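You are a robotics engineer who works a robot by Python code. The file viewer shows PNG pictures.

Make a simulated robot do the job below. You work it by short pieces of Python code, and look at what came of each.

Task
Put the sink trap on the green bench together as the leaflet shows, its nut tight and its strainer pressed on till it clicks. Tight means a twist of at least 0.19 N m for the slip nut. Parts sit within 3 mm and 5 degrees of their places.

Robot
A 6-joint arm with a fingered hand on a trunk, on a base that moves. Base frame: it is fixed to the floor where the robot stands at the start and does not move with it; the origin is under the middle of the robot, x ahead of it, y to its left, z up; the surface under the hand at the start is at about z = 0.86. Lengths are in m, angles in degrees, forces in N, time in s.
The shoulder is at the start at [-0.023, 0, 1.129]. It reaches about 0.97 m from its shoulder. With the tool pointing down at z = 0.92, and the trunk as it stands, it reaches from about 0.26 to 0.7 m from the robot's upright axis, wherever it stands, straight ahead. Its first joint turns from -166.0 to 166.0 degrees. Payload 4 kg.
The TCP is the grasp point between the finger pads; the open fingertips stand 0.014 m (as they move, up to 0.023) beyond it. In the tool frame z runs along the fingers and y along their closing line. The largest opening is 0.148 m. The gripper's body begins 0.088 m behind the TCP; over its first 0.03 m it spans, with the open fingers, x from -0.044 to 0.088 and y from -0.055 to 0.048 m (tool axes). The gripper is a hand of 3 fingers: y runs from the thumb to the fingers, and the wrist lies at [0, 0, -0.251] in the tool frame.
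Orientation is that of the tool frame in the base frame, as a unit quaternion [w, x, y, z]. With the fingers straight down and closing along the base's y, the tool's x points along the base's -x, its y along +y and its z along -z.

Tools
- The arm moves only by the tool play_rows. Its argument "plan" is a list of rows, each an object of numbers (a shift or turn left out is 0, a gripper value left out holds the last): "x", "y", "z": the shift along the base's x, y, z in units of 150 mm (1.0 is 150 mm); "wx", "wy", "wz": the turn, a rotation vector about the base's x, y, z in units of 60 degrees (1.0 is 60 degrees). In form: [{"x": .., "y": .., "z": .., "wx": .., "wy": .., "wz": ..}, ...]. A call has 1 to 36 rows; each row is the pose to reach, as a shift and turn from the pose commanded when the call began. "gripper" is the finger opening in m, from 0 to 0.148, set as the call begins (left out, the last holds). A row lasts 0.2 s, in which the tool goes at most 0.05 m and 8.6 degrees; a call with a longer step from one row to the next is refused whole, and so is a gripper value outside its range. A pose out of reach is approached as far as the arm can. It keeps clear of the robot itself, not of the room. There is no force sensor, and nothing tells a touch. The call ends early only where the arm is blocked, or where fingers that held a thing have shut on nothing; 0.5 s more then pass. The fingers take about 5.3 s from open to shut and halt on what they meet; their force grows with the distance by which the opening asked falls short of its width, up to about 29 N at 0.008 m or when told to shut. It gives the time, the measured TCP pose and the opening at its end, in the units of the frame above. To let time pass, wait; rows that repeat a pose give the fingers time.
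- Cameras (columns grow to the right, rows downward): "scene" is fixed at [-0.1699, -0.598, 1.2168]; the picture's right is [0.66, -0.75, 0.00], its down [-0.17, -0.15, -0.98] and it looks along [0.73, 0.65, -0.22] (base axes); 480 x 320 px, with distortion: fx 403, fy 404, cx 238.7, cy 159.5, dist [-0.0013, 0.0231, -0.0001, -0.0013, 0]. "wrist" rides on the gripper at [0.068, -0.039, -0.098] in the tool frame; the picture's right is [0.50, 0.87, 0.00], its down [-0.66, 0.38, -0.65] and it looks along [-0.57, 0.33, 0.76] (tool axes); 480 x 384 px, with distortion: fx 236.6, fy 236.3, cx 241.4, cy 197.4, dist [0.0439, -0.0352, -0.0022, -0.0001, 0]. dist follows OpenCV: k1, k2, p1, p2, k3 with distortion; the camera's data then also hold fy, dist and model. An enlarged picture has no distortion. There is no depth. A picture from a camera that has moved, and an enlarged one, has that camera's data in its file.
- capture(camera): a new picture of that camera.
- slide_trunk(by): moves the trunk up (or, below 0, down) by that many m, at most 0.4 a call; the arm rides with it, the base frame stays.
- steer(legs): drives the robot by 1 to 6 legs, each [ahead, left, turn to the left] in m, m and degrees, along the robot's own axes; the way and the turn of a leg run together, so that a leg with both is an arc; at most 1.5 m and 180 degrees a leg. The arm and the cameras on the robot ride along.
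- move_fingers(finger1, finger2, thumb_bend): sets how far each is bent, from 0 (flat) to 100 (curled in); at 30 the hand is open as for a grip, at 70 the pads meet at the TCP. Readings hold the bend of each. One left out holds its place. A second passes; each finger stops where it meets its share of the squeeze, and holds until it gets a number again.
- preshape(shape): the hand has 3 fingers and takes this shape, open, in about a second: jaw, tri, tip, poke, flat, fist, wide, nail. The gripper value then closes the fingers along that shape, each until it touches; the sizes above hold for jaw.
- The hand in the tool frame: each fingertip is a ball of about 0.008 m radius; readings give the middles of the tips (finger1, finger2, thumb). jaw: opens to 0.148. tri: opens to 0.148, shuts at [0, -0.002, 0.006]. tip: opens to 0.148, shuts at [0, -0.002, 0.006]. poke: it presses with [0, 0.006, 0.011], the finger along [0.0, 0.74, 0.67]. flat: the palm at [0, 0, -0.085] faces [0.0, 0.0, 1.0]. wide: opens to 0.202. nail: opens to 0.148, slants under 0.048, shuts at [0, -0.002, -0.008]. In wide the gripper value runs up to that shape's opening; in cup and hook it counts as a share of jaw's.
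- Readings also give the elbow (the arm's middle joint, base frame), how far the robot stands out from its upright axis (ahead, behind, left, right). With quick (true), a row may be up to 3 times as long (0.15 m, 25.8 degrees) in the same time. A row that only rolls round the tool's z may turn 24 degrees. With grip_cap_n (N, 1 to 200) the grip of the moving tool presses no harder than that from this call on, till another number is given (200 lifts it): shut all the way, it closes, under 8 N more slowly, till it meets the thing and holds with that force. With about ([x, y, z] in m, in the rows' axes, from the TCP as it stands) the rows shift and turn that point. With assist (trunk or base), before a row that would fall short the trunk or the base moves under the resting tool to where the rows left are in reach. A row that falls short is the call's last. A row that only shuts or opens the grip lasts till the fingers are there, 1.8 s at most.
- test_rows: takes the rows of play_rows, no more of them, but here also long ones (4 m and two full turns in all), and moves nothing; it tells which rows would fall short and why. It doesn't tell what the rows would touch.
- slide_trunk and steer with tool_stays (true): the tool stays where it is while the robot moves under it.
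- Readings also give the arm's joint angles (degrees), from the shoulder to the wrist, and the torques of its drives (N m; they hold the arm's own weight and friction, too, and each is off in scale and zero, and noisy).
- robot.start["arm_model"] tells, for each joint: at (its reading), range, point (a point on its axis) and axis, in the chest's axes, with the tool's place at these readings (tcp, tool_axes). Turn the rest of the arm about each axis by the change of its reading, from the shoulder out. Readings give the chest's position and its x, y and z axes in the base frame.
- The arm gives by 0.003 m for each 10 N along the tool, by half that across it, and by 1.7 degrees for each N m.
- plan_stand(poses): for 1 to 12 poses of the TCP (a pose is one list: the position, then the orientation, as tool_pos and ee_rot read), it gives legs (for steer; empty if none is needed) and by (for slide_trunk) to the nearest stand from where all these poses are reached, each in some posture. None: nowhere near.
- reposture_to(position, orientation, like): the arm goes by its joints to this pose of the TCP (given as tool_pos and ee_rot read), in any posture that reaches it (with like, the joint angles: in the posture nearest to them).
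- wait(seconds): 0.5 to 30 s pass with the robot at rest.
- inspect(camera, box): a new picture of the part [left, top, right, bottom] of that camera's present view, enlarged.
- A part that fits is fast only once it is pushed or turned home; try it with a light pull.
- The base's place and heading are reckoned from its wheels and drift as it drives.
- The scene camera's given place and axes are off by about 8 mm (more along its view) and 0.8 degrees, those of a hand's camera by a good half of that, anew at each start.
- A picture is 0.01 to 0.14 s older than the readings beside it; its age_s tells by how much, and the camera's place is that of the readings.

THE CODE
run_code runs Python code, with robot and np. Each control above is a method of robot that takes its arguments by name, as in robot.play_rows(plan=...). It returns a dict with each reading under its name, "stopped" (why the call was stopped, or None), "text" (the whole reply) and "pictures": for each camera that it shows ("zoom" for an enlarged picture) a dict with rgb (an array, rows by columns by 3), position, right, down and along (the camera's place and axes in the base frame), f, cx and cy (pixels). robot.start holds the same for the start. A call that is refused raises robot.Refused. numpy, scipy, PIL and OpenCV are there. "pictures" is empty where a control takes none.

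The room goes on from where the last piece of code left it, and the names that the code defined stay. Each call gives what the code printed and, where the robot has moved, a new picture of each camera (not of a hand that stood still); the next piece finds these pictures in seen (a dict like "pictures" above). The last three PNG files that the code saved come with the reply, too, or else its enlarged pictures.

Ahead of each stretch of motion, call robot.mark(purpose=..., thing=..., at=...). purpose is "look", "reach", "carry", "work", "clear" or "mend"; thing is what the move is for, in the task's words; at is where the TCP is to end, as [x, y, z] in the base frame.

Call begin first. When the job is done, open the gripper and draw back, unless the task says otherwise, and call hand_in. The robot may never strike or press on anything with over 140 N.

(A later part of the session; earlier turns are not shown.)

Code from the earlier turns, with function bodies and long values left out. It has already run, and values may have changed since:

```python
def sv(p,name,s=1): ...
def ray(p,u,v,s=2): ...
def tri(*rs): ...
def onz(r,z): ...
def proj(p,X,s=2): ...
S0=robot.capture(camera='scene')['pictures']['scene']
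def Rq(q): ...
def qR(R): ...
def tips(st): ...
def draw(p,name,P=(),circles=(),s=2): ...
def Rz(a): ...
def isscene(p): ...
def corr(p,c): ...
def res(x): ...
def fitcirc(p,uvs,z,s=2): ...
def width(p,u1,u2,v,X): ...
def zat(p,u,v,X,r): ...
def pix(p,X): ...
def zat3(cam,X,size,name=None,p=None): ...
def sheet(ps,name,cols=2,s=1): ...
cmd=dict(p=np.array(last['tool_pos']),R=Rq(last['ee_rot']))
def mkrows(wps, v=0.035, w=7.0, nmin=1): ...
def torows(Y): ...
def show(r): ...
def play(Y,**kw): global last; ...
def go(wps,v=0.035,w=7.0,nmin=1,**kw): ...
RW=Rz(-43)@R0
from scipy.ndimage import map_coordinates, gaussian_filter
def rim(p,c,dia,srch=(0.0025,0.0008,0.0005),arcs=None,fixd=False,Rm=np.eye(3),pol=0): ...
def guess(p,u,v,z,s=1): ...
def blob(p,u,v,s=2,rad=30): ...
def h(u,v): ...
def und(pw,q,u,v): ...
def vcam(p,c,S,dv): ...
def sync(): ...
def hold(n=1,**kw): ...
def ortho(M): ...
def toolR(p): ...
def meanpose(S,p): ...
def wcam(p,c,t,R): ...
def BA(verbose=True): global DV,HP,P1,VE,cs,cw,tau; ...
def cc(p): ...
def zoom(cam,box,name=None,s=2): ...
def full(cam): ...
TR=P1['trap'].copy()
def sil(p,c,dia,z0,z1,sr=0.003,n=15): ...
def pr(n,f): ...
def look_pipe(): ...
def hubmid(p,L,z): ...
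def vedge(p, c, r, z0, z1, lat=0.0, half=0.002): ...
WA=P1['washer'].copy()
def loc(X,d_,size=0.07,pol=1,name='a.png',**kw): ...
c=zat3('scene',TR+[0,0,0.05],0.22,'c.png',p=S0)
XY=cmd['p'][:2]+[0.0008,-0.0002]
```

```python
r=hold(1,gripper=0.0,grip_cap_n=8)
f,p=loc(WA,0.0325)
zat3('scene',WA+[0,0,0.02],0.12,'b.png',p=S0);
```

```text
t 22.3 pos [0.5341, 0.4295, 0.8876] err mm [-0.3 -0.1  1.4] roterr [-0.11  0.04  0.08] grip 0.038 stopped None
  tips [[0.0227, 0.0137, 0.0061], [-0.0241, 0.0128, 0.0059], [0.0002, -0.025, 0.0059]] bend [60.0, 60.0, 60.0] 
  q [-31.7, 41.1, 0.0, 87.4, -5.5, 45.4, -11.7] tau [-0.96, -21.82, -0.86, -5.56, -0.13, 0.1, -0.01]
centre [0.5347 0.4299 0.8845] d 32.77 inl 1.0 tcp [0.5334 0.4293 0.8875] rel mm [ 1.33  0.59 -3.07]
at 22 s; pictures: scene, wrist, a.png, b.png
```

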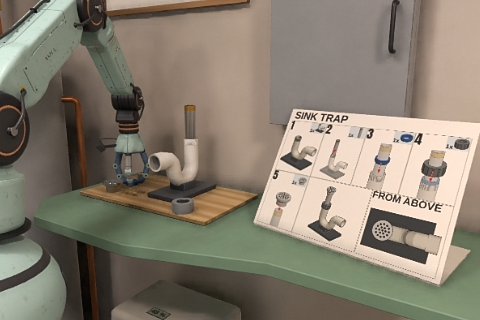

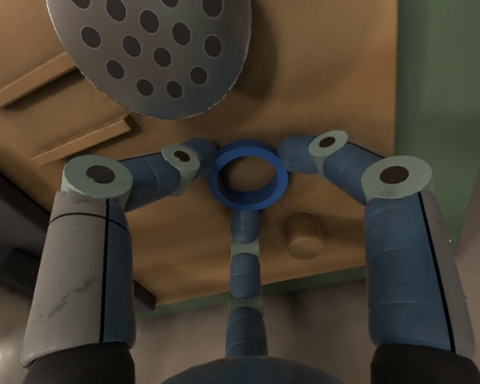

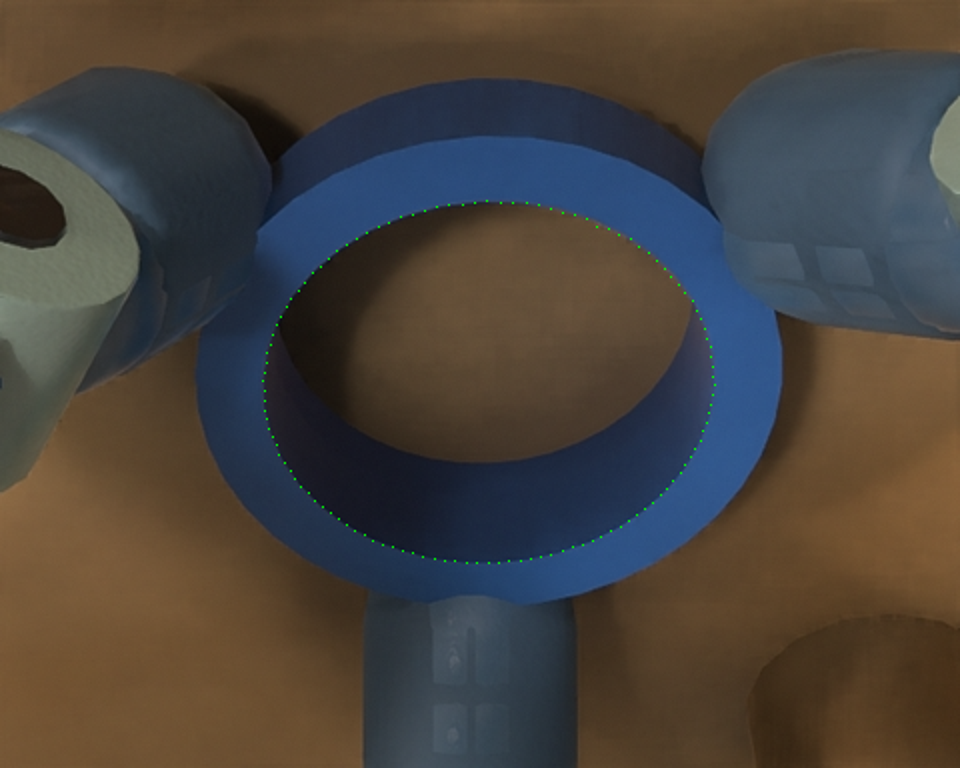

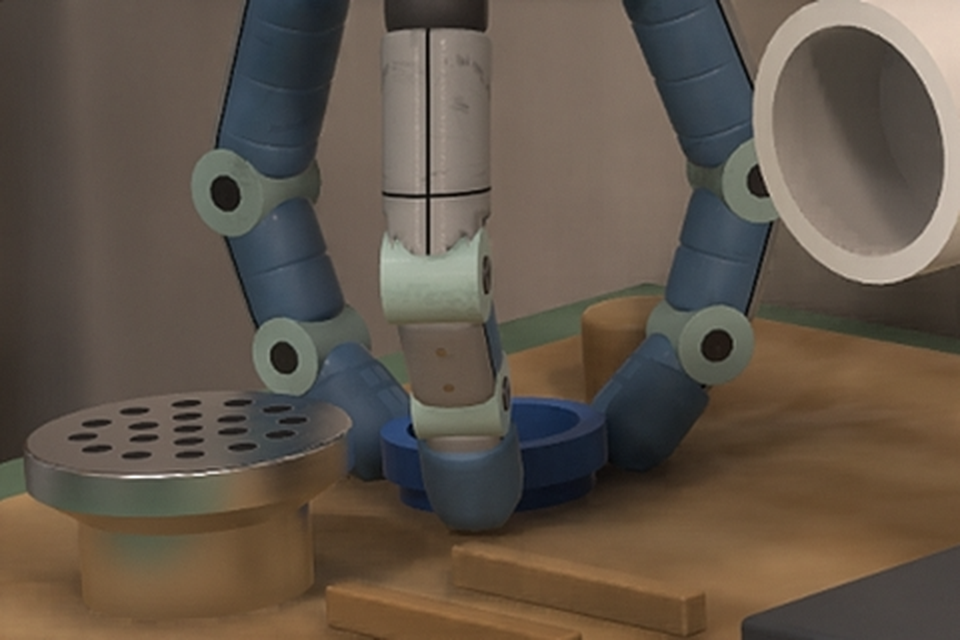

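```python
PT=np.array([TR[0],TR[1],1.1213])
robot.mark(purpose='carry',thing='washer',at=[TR[0],TR[1],1.04])
XY2=TR[:2]+[-0.0005,-0.0005]
r=go([([*XY,0.92],RW),([0.545,0.41,1.06],RW),([0.595,0.31,1.165],RW),([*XY2,1.158],RW),([*XY2,1.142],RW)],v=0.03)
a=zat3('wrist',PT+[0,0,0.01],0.07,'a.png');c=zat3('scene',PT+[0,0,0.01],0.1,'b.png',p=S0)
```

```text
t 26.4 pos [0.6214, 0.2514, 1.1425] err mm [-0.2  0.5  0.5] roterr [-0.17  0.19  0.04] grip 0.038 stopped None
  tips [[0.0228, 0.0137, 0.0055], [-0.0227, 0.0141, 0.0063], [-0.0004, -0.0248, 0.0051]] bend [60.0, 60.0, 60.0] 
  q [-12.8, 27.1, 0.0, 66.1, -1.7, 79.8, -34.0] tau [-0.25, -21.1, -0.56, -6.6, -0.16, 0.02, -0.02]
at 26 s; pictures: scene, wrist, a.png, b.png
```

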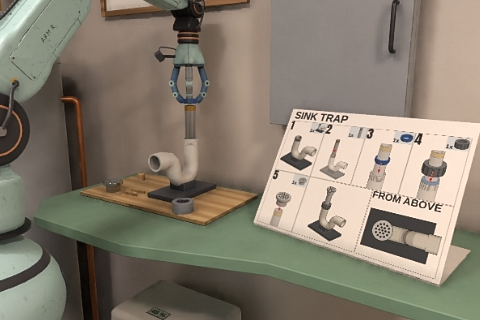

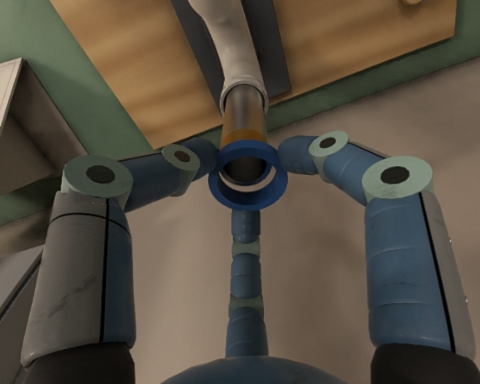

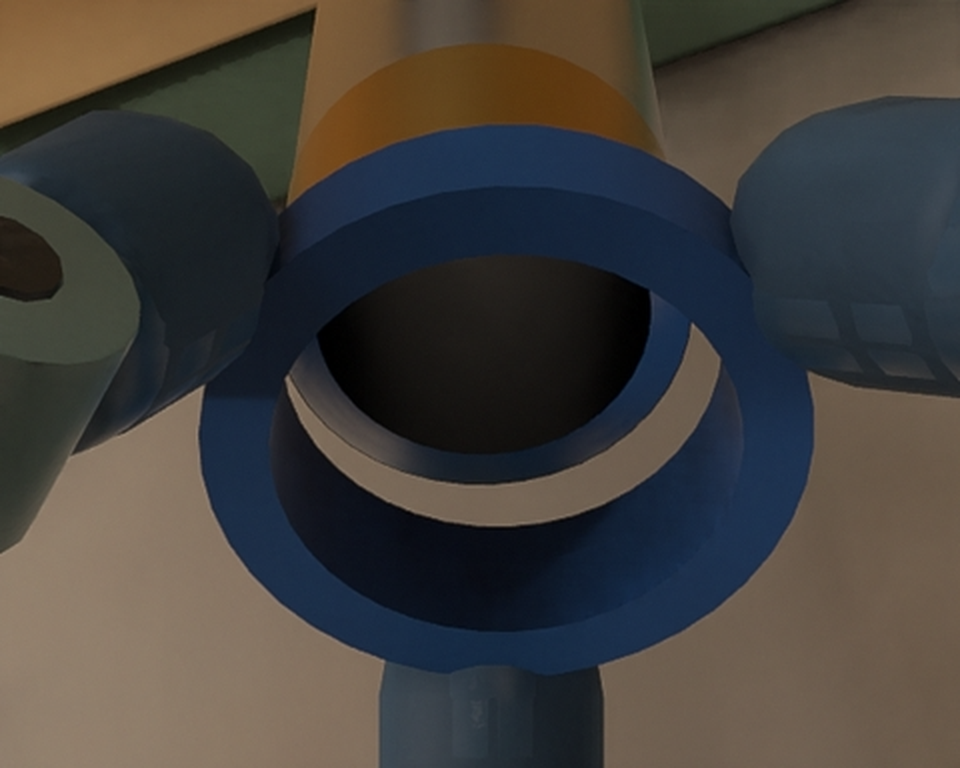

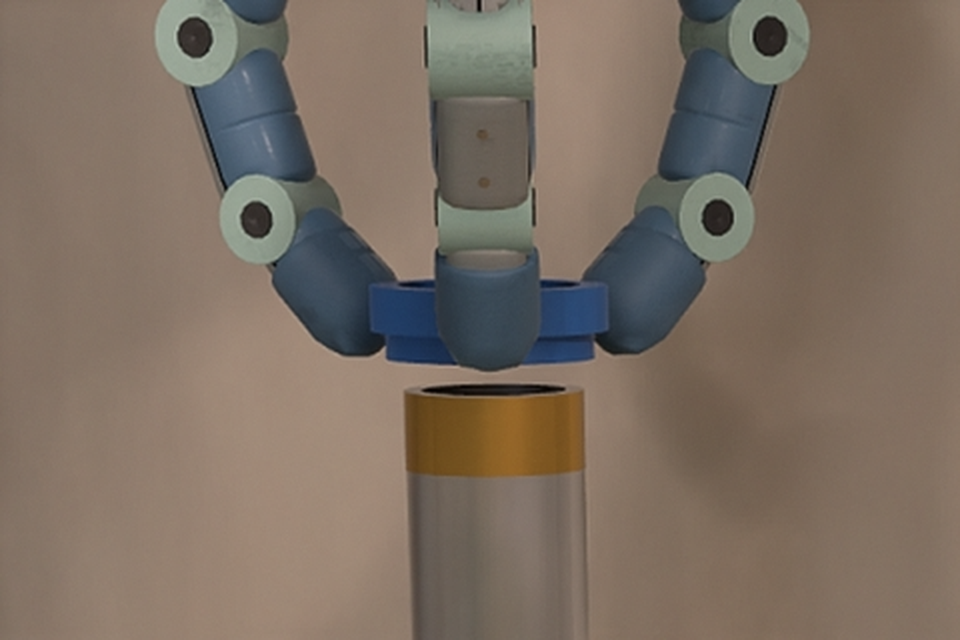

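```python
zp=zat(c,495,390,TR,0);zw=zat(c,489,284,TR,0);zwb=zat(c,491,359.5,TR,0);print(zp,zw,zwb,a['pose'][0])
f1=rim(a,[TR[0],TR[1],zp],0.0319,arcs=[(-80,55)],srch=(0.002,0.001,0.0005),fixd=True);pr('pipe outer',f1)
f1b=rim(a,[TR[0],TR[1],zp],0.0257,arcs=[(-90,70)],srch=(0.0015,0.001,0.0005),pol=1);pr('pipe inner',f1b)
f1c=rim(a,[TR[0],TR[1],zp-0.014],0.0319,arcs=[(115,220)],srch=(0.0015,0.001,0.0005),fixd=True);pr('band',f1c)
f2=rim(a,[TR[0],TR[1]+0.001,zw],0.0326,srch=(0.002,0.001,0.0005));pr('washer top',f2)
f3=rim(a,[TR[0],TR[1]+0.001,zwb],0.0326,arcs=[(-70,45)],srch=(0.002,0.001,0.0005),fixd=True);pr('washer bot',f3)
pr('s pipe',sil(c,TR,0.0319,1.108,1.119));pr('s washer',sil(c,TR,0.0423,zw-0.007,zw-0.001))
sheet([f1['im'],f1b['im'],f1c['im'],f2['im'],f3['im']],'a.png',cols=3)
```

```text
1.1209451818705072 1.13975347182297 1.1263744754999159 [0.6216 0.2517 1.1424]
pipe outer {'c': array([0.6234, 0.2507, 1.1209]), 'd': np.float64(0.0319), 'inl': np.float64(0.97778), 'n': np.int64(45)}
pipe inner {'c': array([0.6232, 0.2509, 1.1209]), 'd': np.float64(0.026), 'inl': np.float64(1.0), 'n': np.int64(54)}
band {'c': array([0.6229, 0.251 , 1.107 ]), 'd': np.float64(0.0319), 'inl': np.float64(1.0), 'n': np.int64(35)}
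washer top {'c': array([0.6228, 0.2525, 1.1398]), 'd': np.float64(0.03262), 'inl': np.float64(0.93333), 'n': np.int64(120)}
washer bot {'c': array([0.6235, 0.2522, 1.1264]), 'd': np.float64(0.0326), 'inl': np.float64(1.0), 'n': np.int64(39)}
s pipe {'n': array([-0.7366,  0.6764]), 'off': np.float64(0.00013), 'off0': np.float64(0.00014), 'off1': np.float64(8e-05), 'tilt': np.float64(-0.29299), 'd': np.float64(0.03195), 'ok': np.float64(1.0)}
s washer {'n': array([-0.7366,  0.6764]), 'off': np.float64(0.00058), 'off0': np.float64(0.00057), 'off1': np.float64(0.00059), 'tilt': np.float64(0.23873), 'd': np.float64(0.04235), 'ok': np.float64(1.0)}
at 26 s; pictures: a.png
```

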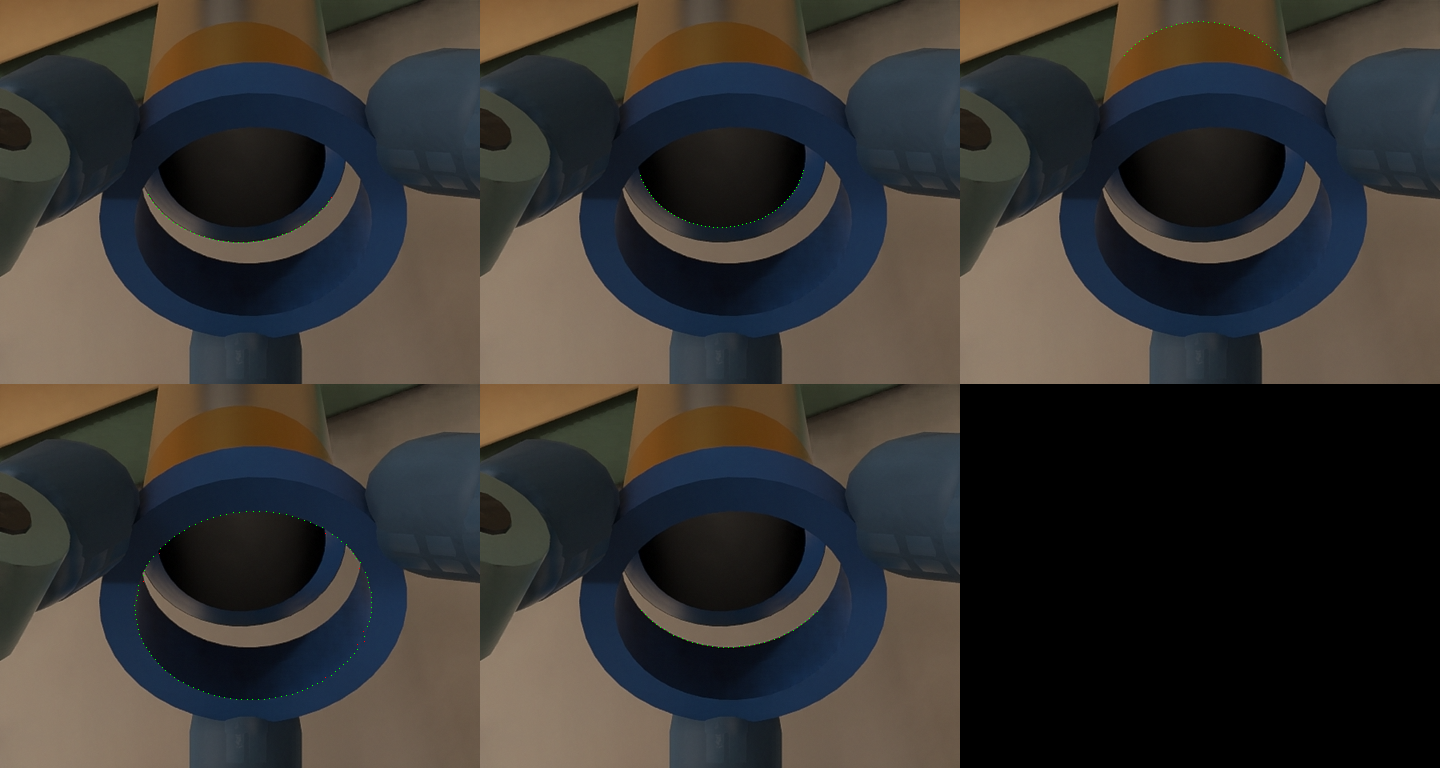

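```python
ns=np.array([-0.7366,0.6764]);nw=np.array([0.225,0.974])
def meas_w():
    a=zat3('wrist',PT+[0,0,0.01],0.07);c=zat3('scene',PT+[0,0,0.01],0.1,'b.png',p=S0)
    zt=a['pose'][0][2]-0.0027
    zw=vedge(c,TR,0.02115,zt-0.011,zt-0.006,lat=0.014)+0.0085
    a['pose']=(a['pose'][0]+[0,0,zw-zt],a['pose'][1])
    f1=rim(a,[TR[0],TR[1],1.107],0.0319,arcs=[(120,215)],srch=(0.002,0.001,0.0005),fixd=True)
    f2=rim(a,[*(a['pose'][0][:2]+[0.0012,0.0008]),zw],0.0326,srch=(0.002,0.001,0.0005))
    s1=sil(c,TR,0.0319,1.108,1.119);s2=sil(c,TR,0.0423,zw-0.007,zw-0.001)
    dw=(f2['c']-f1['c'])[:2];d=np.linalg.solve([nw,ns],[dw@nw,s2['off']-s1['off']])
    print('zw',zw,zt,'wrist',dw*1000,'joint',d*1000,'pipe off',s1['off']*1000,f2['d']);sheet([f1['im'],f2['im']],'a.png');return d
d=meas_w()
r=go([(cmd['p']+[-0.0005,-0.0010,-0.003],RW)],nmin=2)
d=meas_w()
```

```text
zw 1.1404092202697182 1.1397092202697114 wrist [-0.3069  1.5302] joint [0.5735 1.3268] pipe off 0.10000000000000026 0.03264984704798939
t 26.9 pos [0.6216, 0.2498, 1.1384] err mm [ 0.5 -0.1 -0.6] roterr [-0.11  0.04  0.08] grip 0.038 stopped None
  tips [[0.0228, 0.0137, 0.0055], [-0.0227, 0.0141, 0.0063], [-0.0004, -0.0248, 0.0051]] bend [60.0, 60.0, 60.0] 
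  q [-12.7, 27.0, 0.0, 66.7, -1.7, 79.2, -34.1] tau [0.09, -21.08, -0.88, -6.55, -0.08, 0.05, -0.07]
zw 1.1332066339328468 1.1355566339328464 wrist [1.5735 0.1889] joint [-0.1976  0.598 ] pipe off 0.10000000000000026 0.03266547069679428
at 27 s; pictures: scene, wrist, b.png, a.png
```

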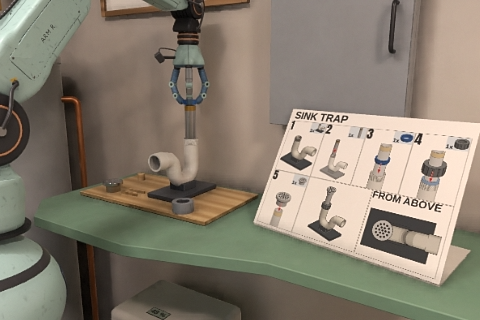

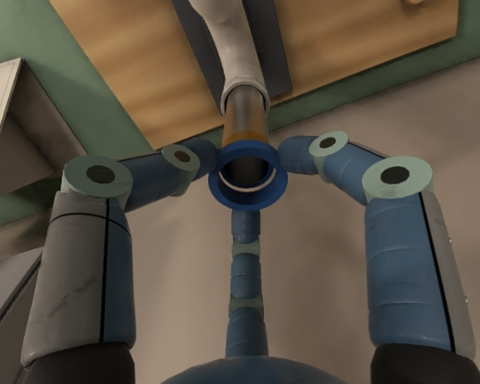

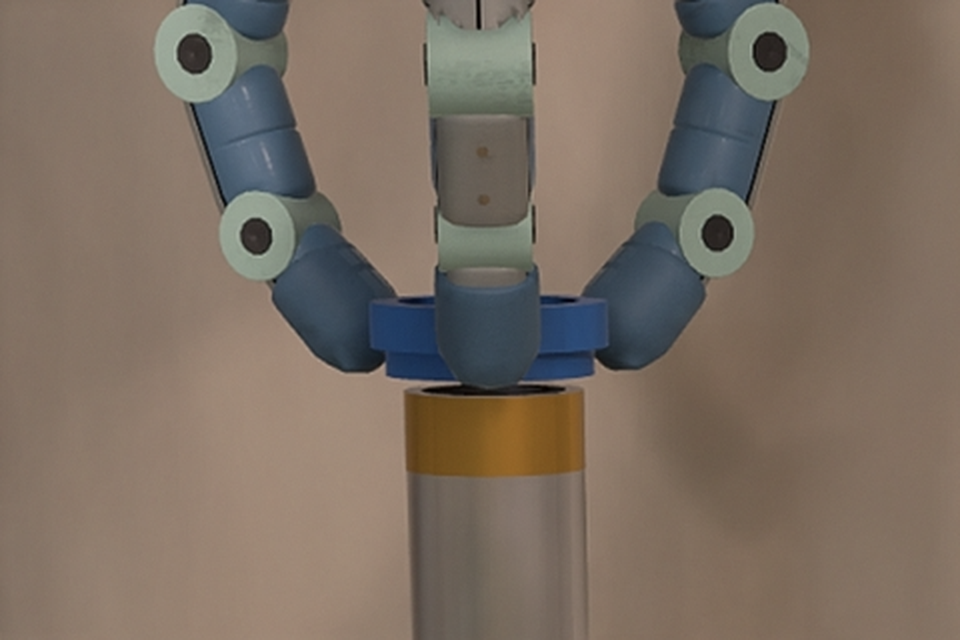

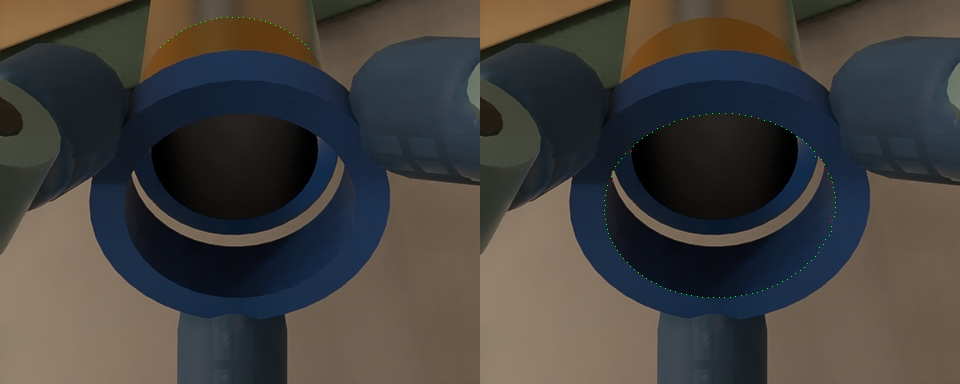

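```python
Y=np.array([[0.0002,-0.0006,z,0,0,0] for z in (-0.0005,-0.0015,-0.003,-0.005,-0.007,-0.008)])
r=play(Y)
a=zat3('wrist',PT+[0,0,0.005],0.07,'a.png');c=zat3('scene',PT+[0,0,0.01],0.1,'b.png',p=S0)
```

```text
t 28.4 pos [0.6208, 0.2493, 1.1311] err mm [-0.5 -0.   0.1] roterr [-0.17  0.19  0.04] grip 0.0386 stopped None
  tips [[0.0231, 0.0138, 0.0047], [-0.0227, 0.0141, 0.0063], [-0.0004, -0.0248, 0.0051]] bend [60.0, 60.0, 60.0] 
  q [-12.5, 27.1, 0.0, 67.8, -1.7, 78.1, -34.3] tau [-0.38, -20.79, -1.08, -6.62, -0.2, 0.06, -0.04]
at 28 s; pictures: scene, wrist, a.png, b.png
```

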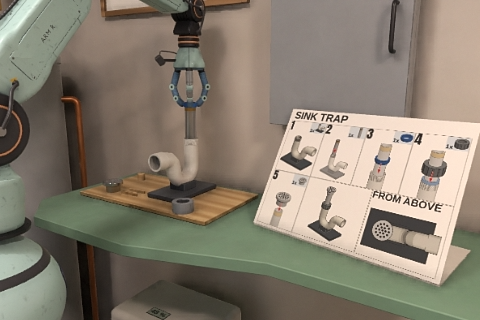

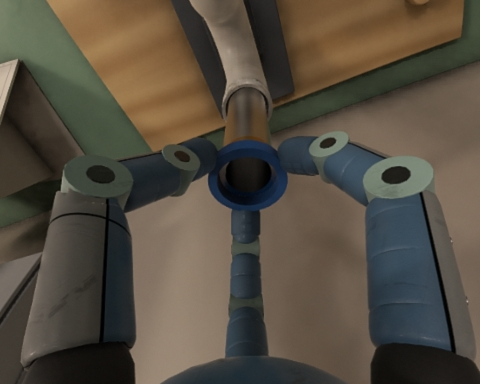

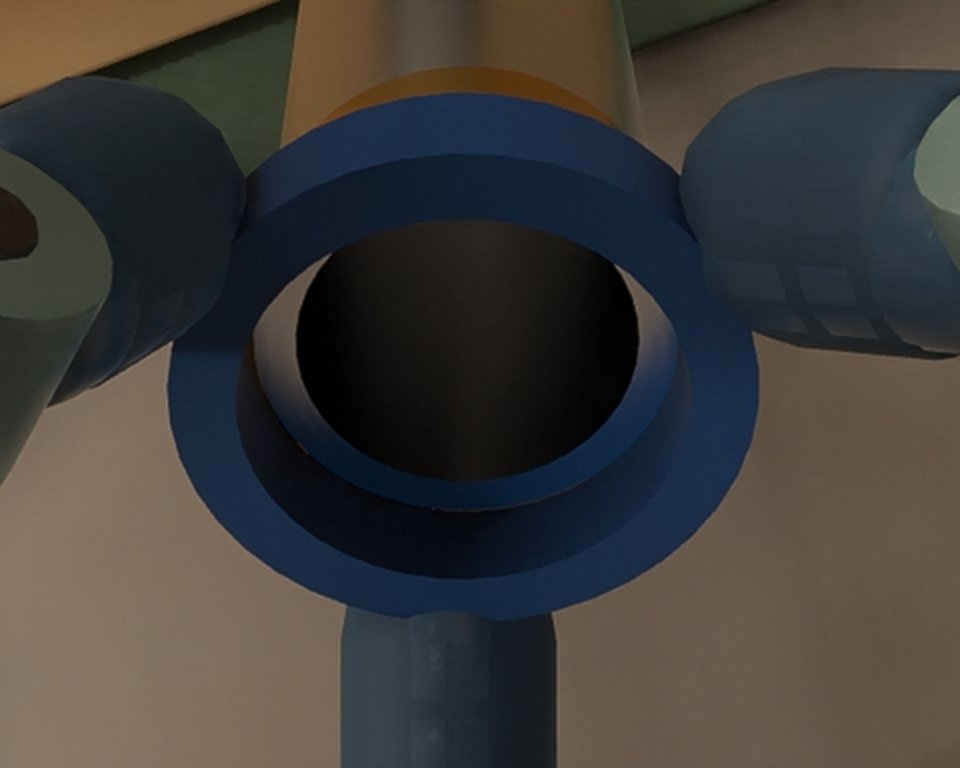

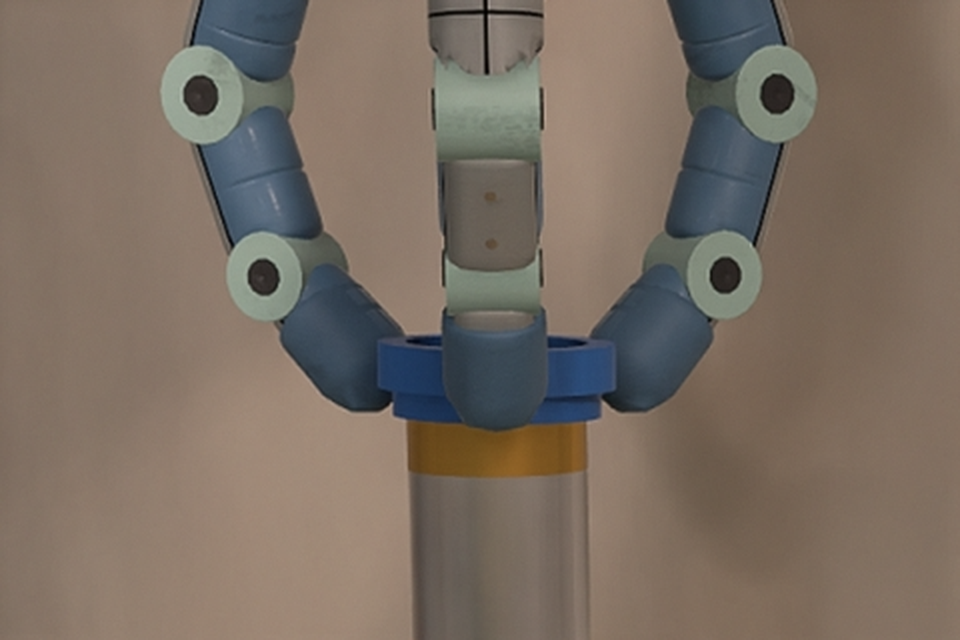

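```python
XY=cmd['p'][:2]+[0,0.0002]
r=go([([*XY,1.047],RW)],v=0.011)
a=zat3('wrist',TR+[0,0,0.015],0.08,'a.png');c=zat3('scene',TR+[0,0,0.06],0.24,'b.png',p=S0)
pr('scene pipe',sil(c,TR,0.0319,1.065,1.115,sr=0.004))
```

```text
t 30.6 pos [0.6206, 0.2499, 1.0476] err mm [-0.7  0.4  0.6] roterr [-0.11  0.04  0.08] grip 0.0377 stopped None
  tips [[0.023, 0.0132, 0.005], [-0.0227, 0.0138, 0.0049], [-0.0003, -0.0259, 0.0059]] bend [60.0, 60.0, 60.0] 
  q [-12.3, 29.9, 0.0, 76.9, -1.8, 66.1, -34.0] tau [-0.03, -21.36, -0.88, -6.08, -0.06, 0.2, -0.07]
scene pipe {'n': array([-0.7366,  0.6764]), 'off': np.float64(0.00167), 'off0': np.float64(0.00126), 'off1': np.float64(0.0021), 'tilt': np.float64(0.96257), 'd': np.float64(0.03177), 'ok': np.float64(1.0)}
at 31 s; pictures: scene, wrist, a.png, b.png
```

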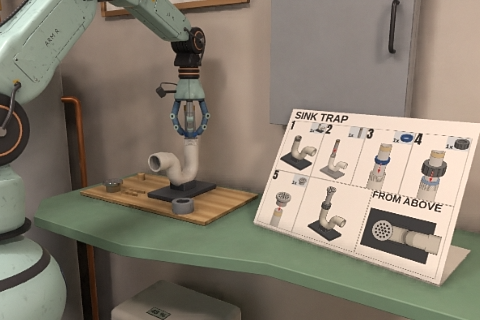

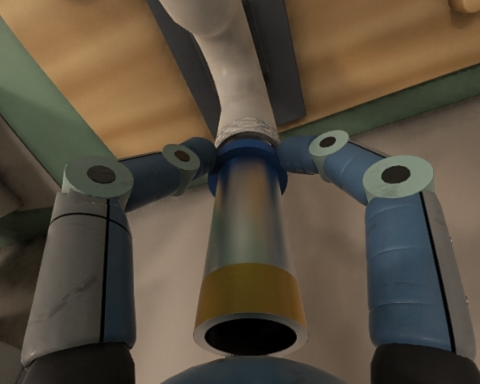

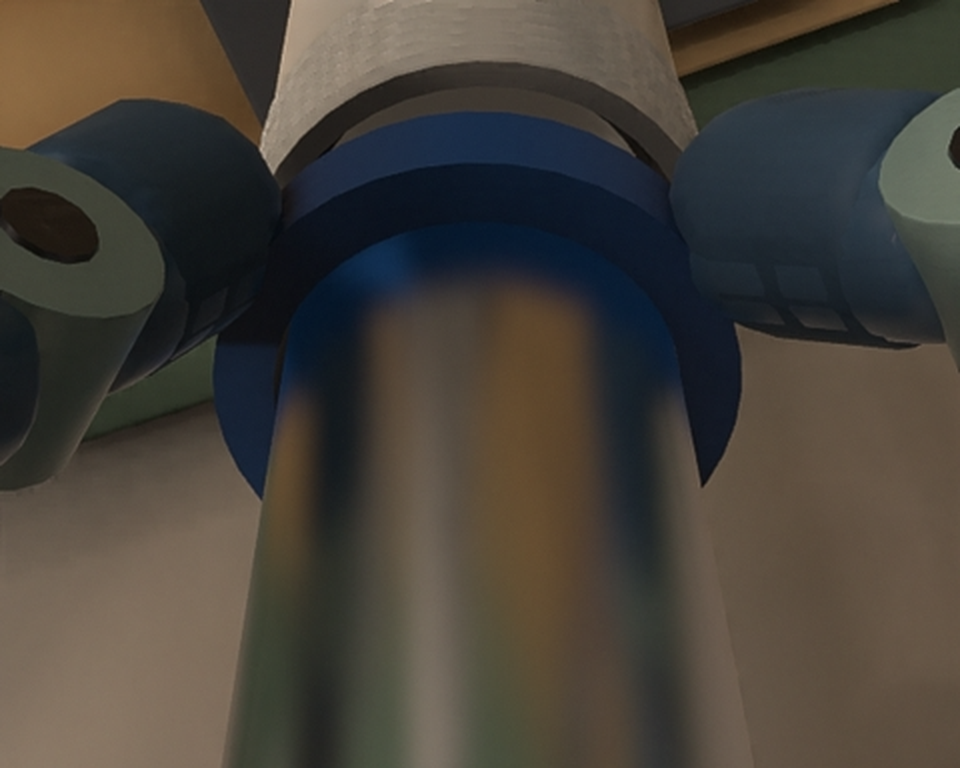

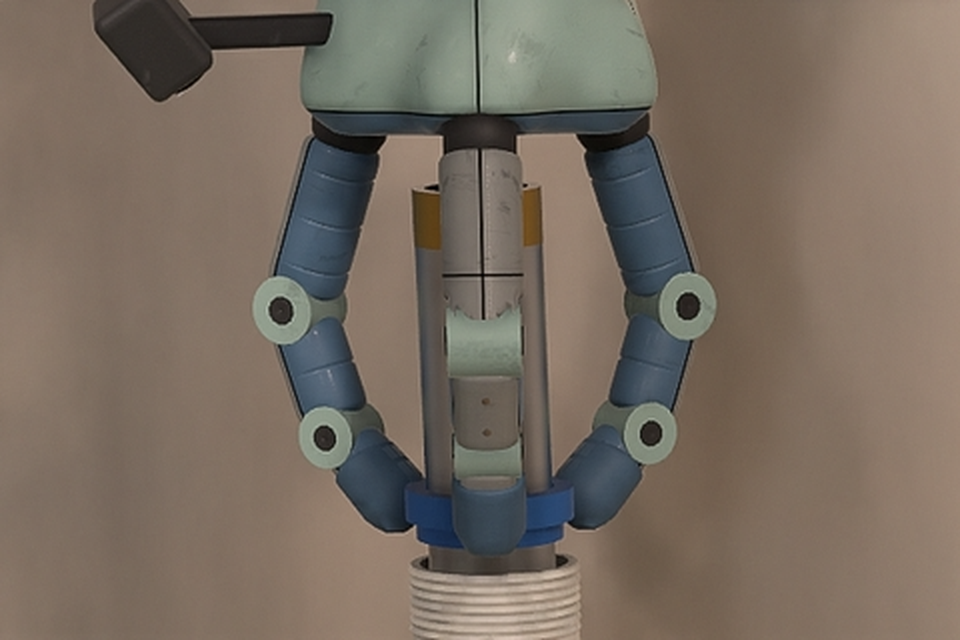

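```python
XY=cmd['p'][:2]+[0.0011,0.0]
robot.mark(purpose='work',thing='washer',at=[XY[0],XY[1],1.037])
r=go([([*XY,1.044],RW),([*XY,1.0355],RW)],v=0.003)
a=zat3('wrist',TR+[0,0,0.01],0.08,'a.png');c=zat3('scene',TR+[0,0,0.06],0.24,'b.png',p=S0);c2=zat3('scene',TR+[0,0,0.01],0.1,'c.png',p=S0)
pr('scene pipe',sil(c,TR,0.0319,1.06,1.115,sr=0.004))
```

```text
t 31.8 pos [0.6208, 0.2493, 1.0392] err mm [-1.6 -0.2  3.7] roterr [-0.11  0.04  0.08] grip 0.0378 stopped None
  tips [[0.024, 0.0125, 0.0047], [-0.0227, 0.0138, 0.0049], [-0.0003, -0.0244, 0.0061]] bend [60.0, 60.0, 60.0] 
  q [-12.3, 30.7, 0.0, 77.2, -1.8, 65.0, -34.0] tau [0.67, -17.13, -0.89, -4.92, -0.15, 0.05, -0.13]
scene pipe {'n': array([-0.7366,  0.6764]), 'off': np.float64(7e-05), 'off0': np.float64(6e-05), 'off1': np.float64(9e-05), 'tilt': np.float64(0.02778), 'd': np.float64(0.0317), 'ok': np.float64(1.0)}
at 32 s; pictures: scene, wrist, a.png, b.png, c.png
```

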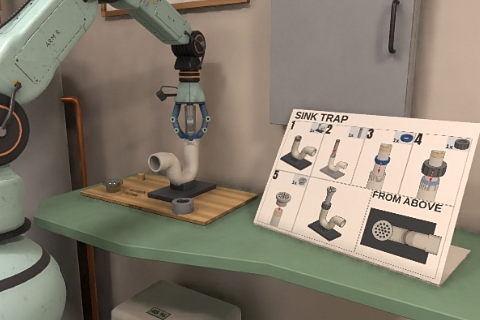

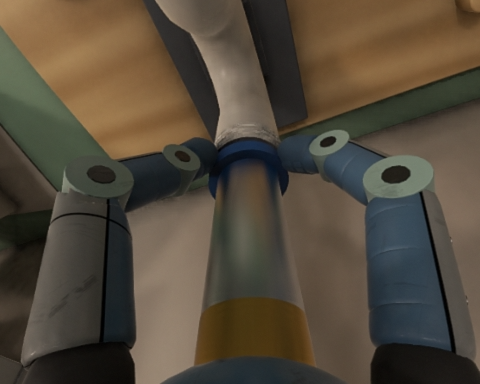

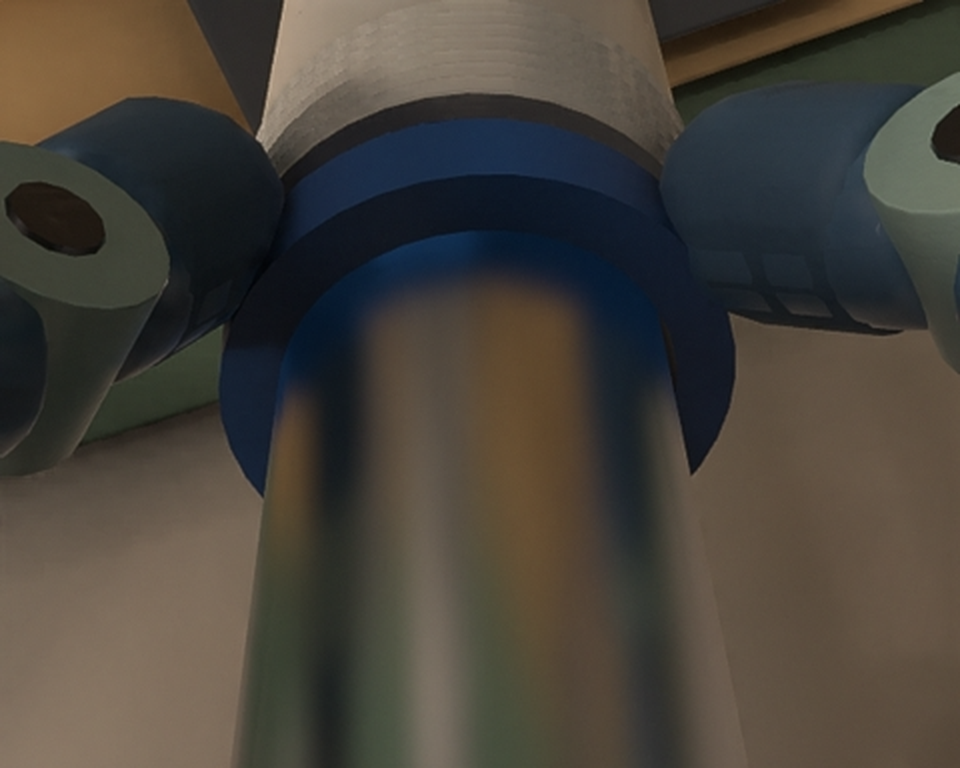

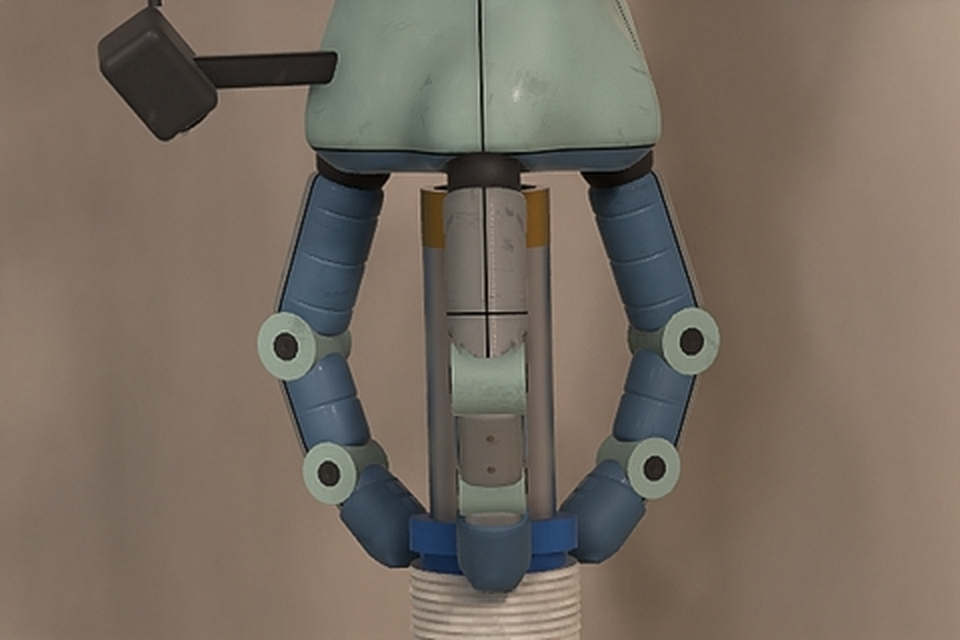

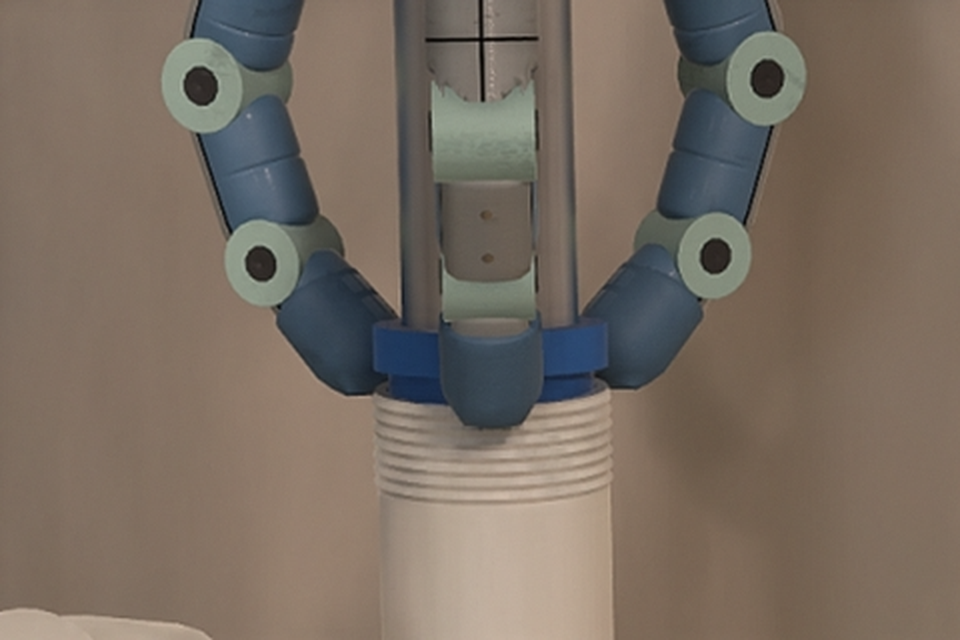

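```python
u,v,_=pix(S0,TR+[0,0,0.003]);c3=zoom('scene',[int(u-21),int(v-14),int(u+21),int(v+14)],'a.png')
zoom('scene',[400,150,460,200],'b.png');zoom('scene',[350,140,410,190],'c.png');
```

```text
at 32 s; pictures: a.png, b.png, c.png
```

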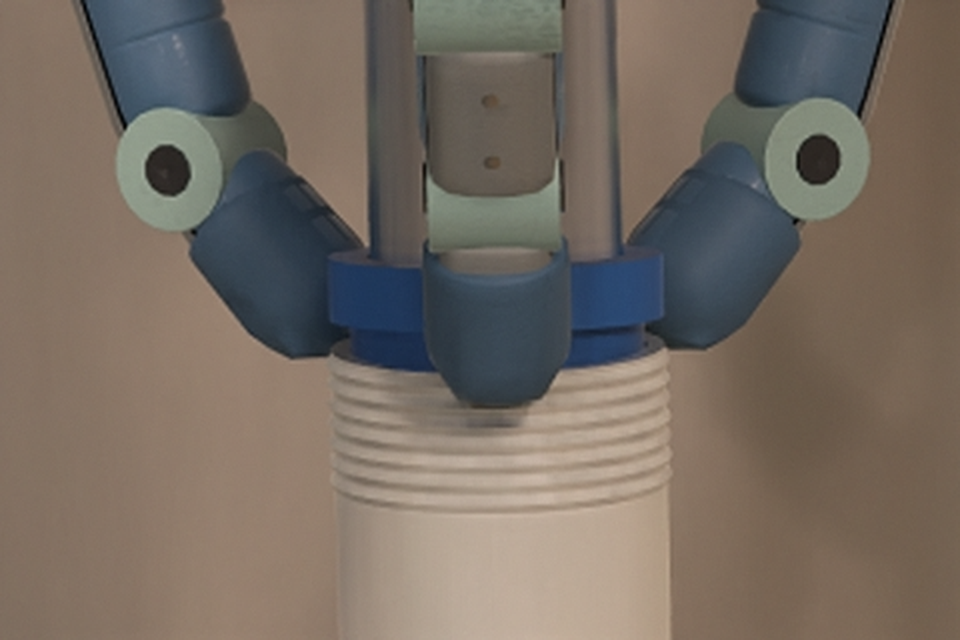

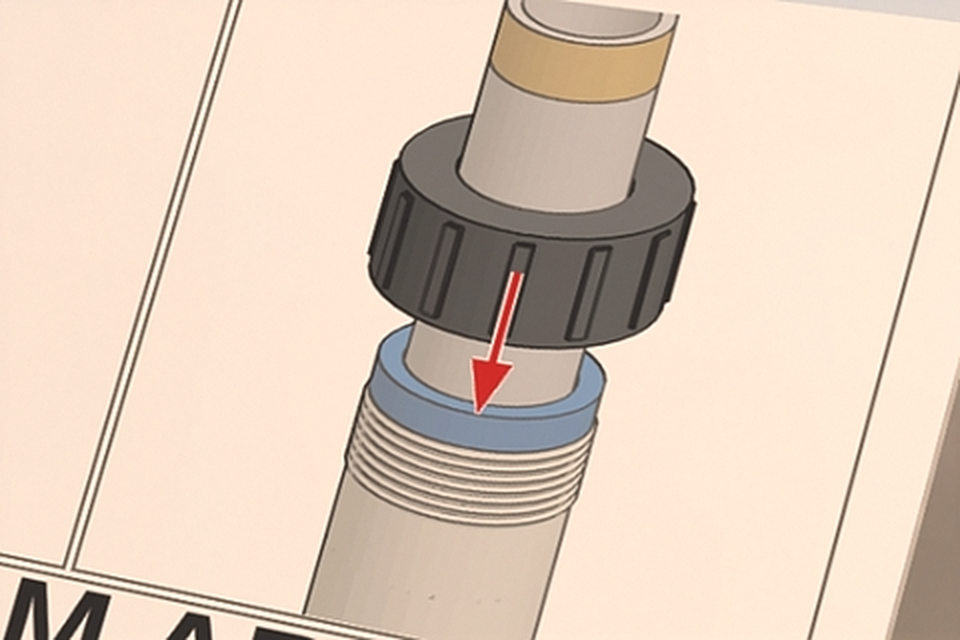

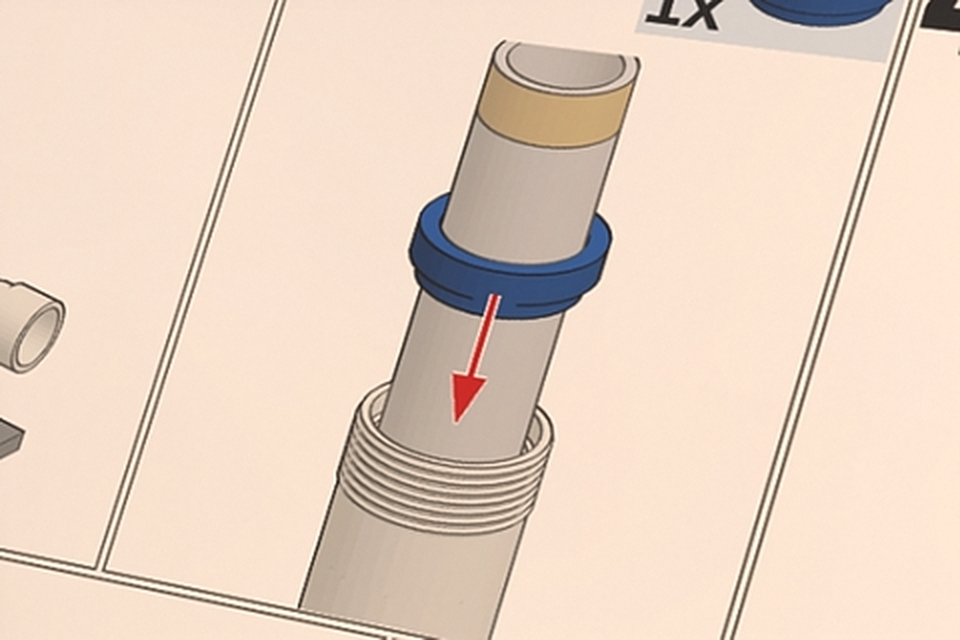

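```python
r=play(np.array([[0.0001,-0.0004,0.0025,0,0,0],[0.0002,-0.0008,0.003,0,0,0],[0.0002,-0.0008,0.0015,0,0,0],[0.0002,-0.0008,0,0,0,0],[0.0002,-0.0008,-0.001,0,0,0]]))
def look_mouth():
    u,v,_=pix(S0,TR+[0,0,0.003]);c3=zoom('scene',[int(u-21),int(v-14),int(u+21),int(v+14)],'c.png')
    a=zat3('wrist',TR+[0,0,0.01],0.09,'a.png');c=zat3('scene',TR+[0,0,0.06],0.24,'b.png',p=S0);return a,c,c3
a,c,c3=look_mouth()
```

```text
t 33.0 pos [0.6233, 0.2487, 1.0373] err mm [ 0.7 -0.   2.8] roterr [-0.11  0.04  0.08] grip 0.0379 stopped None
  tips [[0.0239, 0.014, 0.0062], [-0.0226, 0.0137, 0.0046], [-0.0003, -0.0244, 0.0061]] bend [60.0, 60.0, 60.0] 
  q [-12.2, 30.7, 0.0, 77.2, -1.8, 64.9, -34.1] tau [2.22, -17.77, -0.85, -4.23, -0.59, 0.02, -0.14]
at 33 s; pictures: scene, wrist, c.png, a.png, b.png
```

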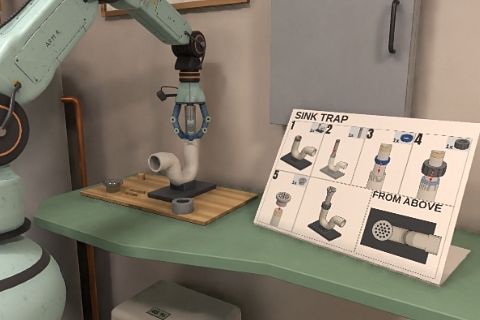

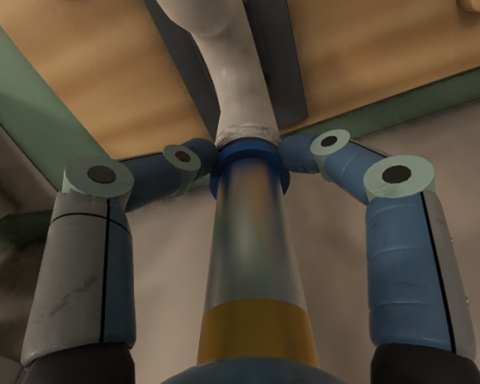

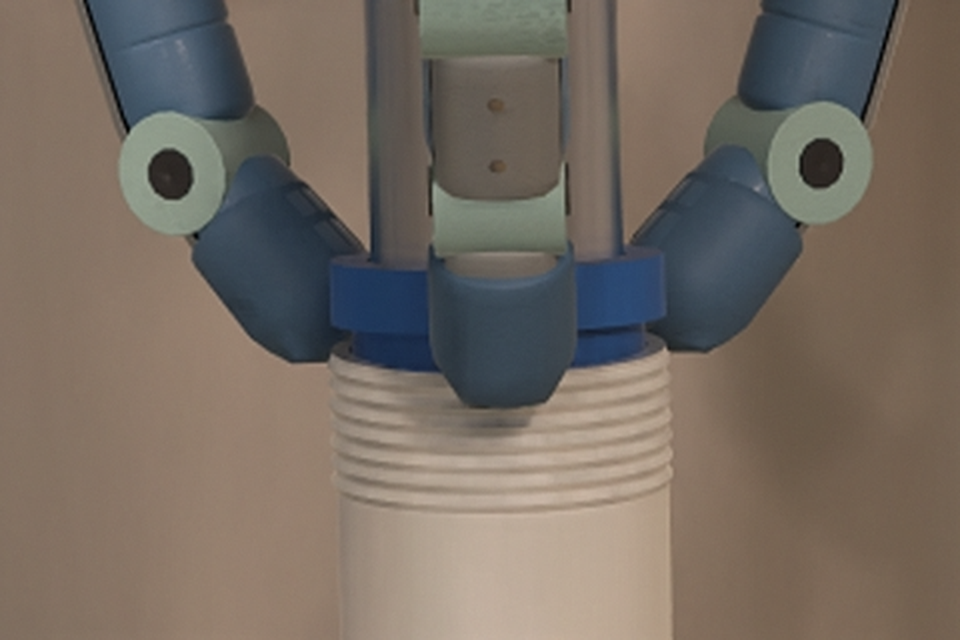

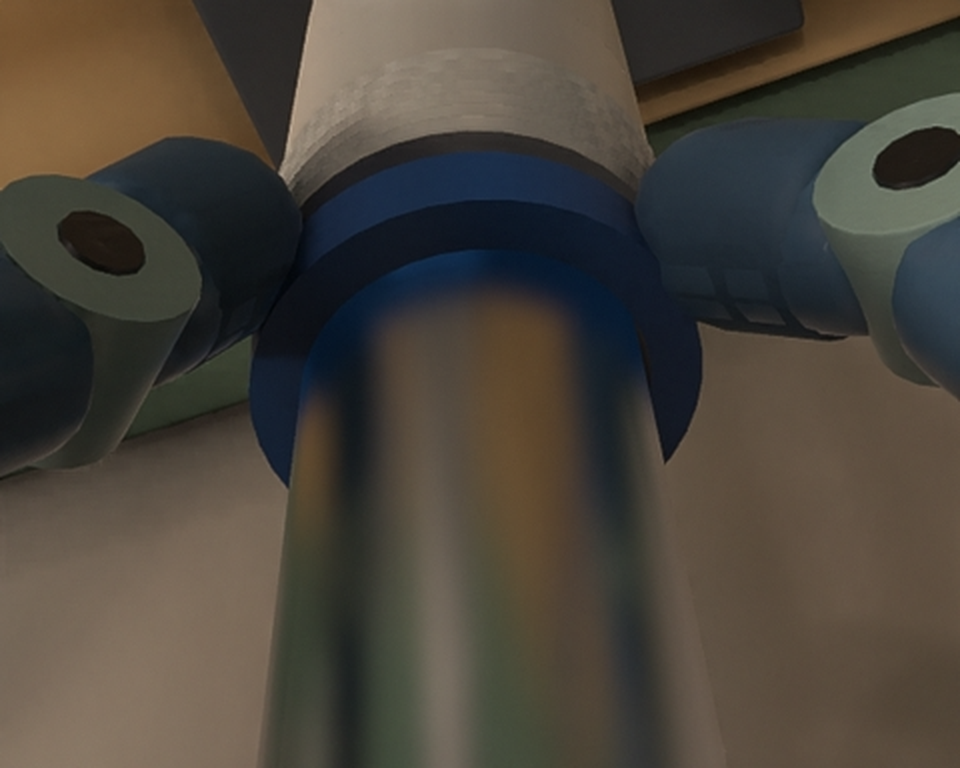

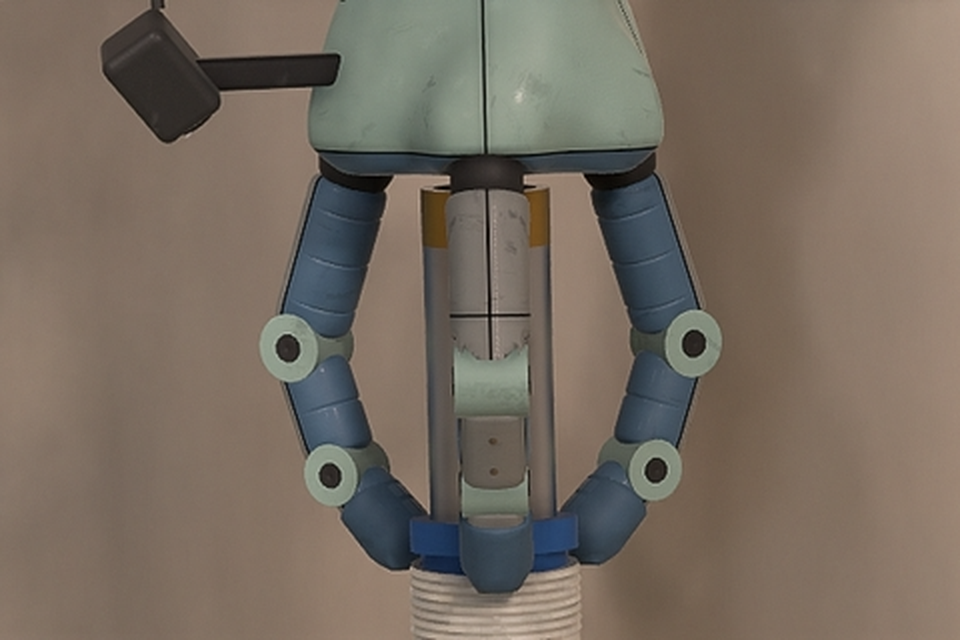

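```python
XY=cmd['p'][:2]+[-0.0002,0.0007]
robot.mark(purpose='work',thing='washer',at=[XY[0],XY[1],1.046])
r=go([([*XY,1.038],RW)],nmin=2,gripper=0.048)
r=go([([*XY,1.056],RW)],v=0.008)
a,c,c3=look_mouth()
```

```text
t 33.8 pos [0.6232, 0.2486, 1.0373] err mm [ 0.8 -0.8 -0.7] roterr [-0.11  0.04  0.08] grip 0.047 stopped None
  tips [[0.0287, 0.0161, 0.0056], [-0.0259, 0.0164, 0.005], [-0.0001, -0.0284, 0.0043]] bend [57.0, 58.0, 58.0] 
  q [-12.2, 30.7, 0.0, 77.3, -1.8, 65.0, -34.1] tau [-0.07, -21.39, -0.69, -6.2, -0.05, 0.02, -0.09]
t 34.8 pos [0.6229, 0.2495, 1.0571] err mm [0.5 0.1 1.1] roterr [-0.11  0.04  0.08] grip 0.0497 stopped None
  tips [[0.0287, 0.0161, 0.0056], [-0.0268, 0.016, 0.0049], [0.0002, -0.032, 0.0052]] bend [57.0, 57.0, 56.0] 
  q [-12.3, 29.8, 0.0, 75.6, -1.8, 67.5, -34.1] tau [-0.41, -20.8, -0.85, -6.87, -0.07, 0.16, -0.11]
at 35 s; pictures: scene, wrist, c.png, a.png, b.png
```

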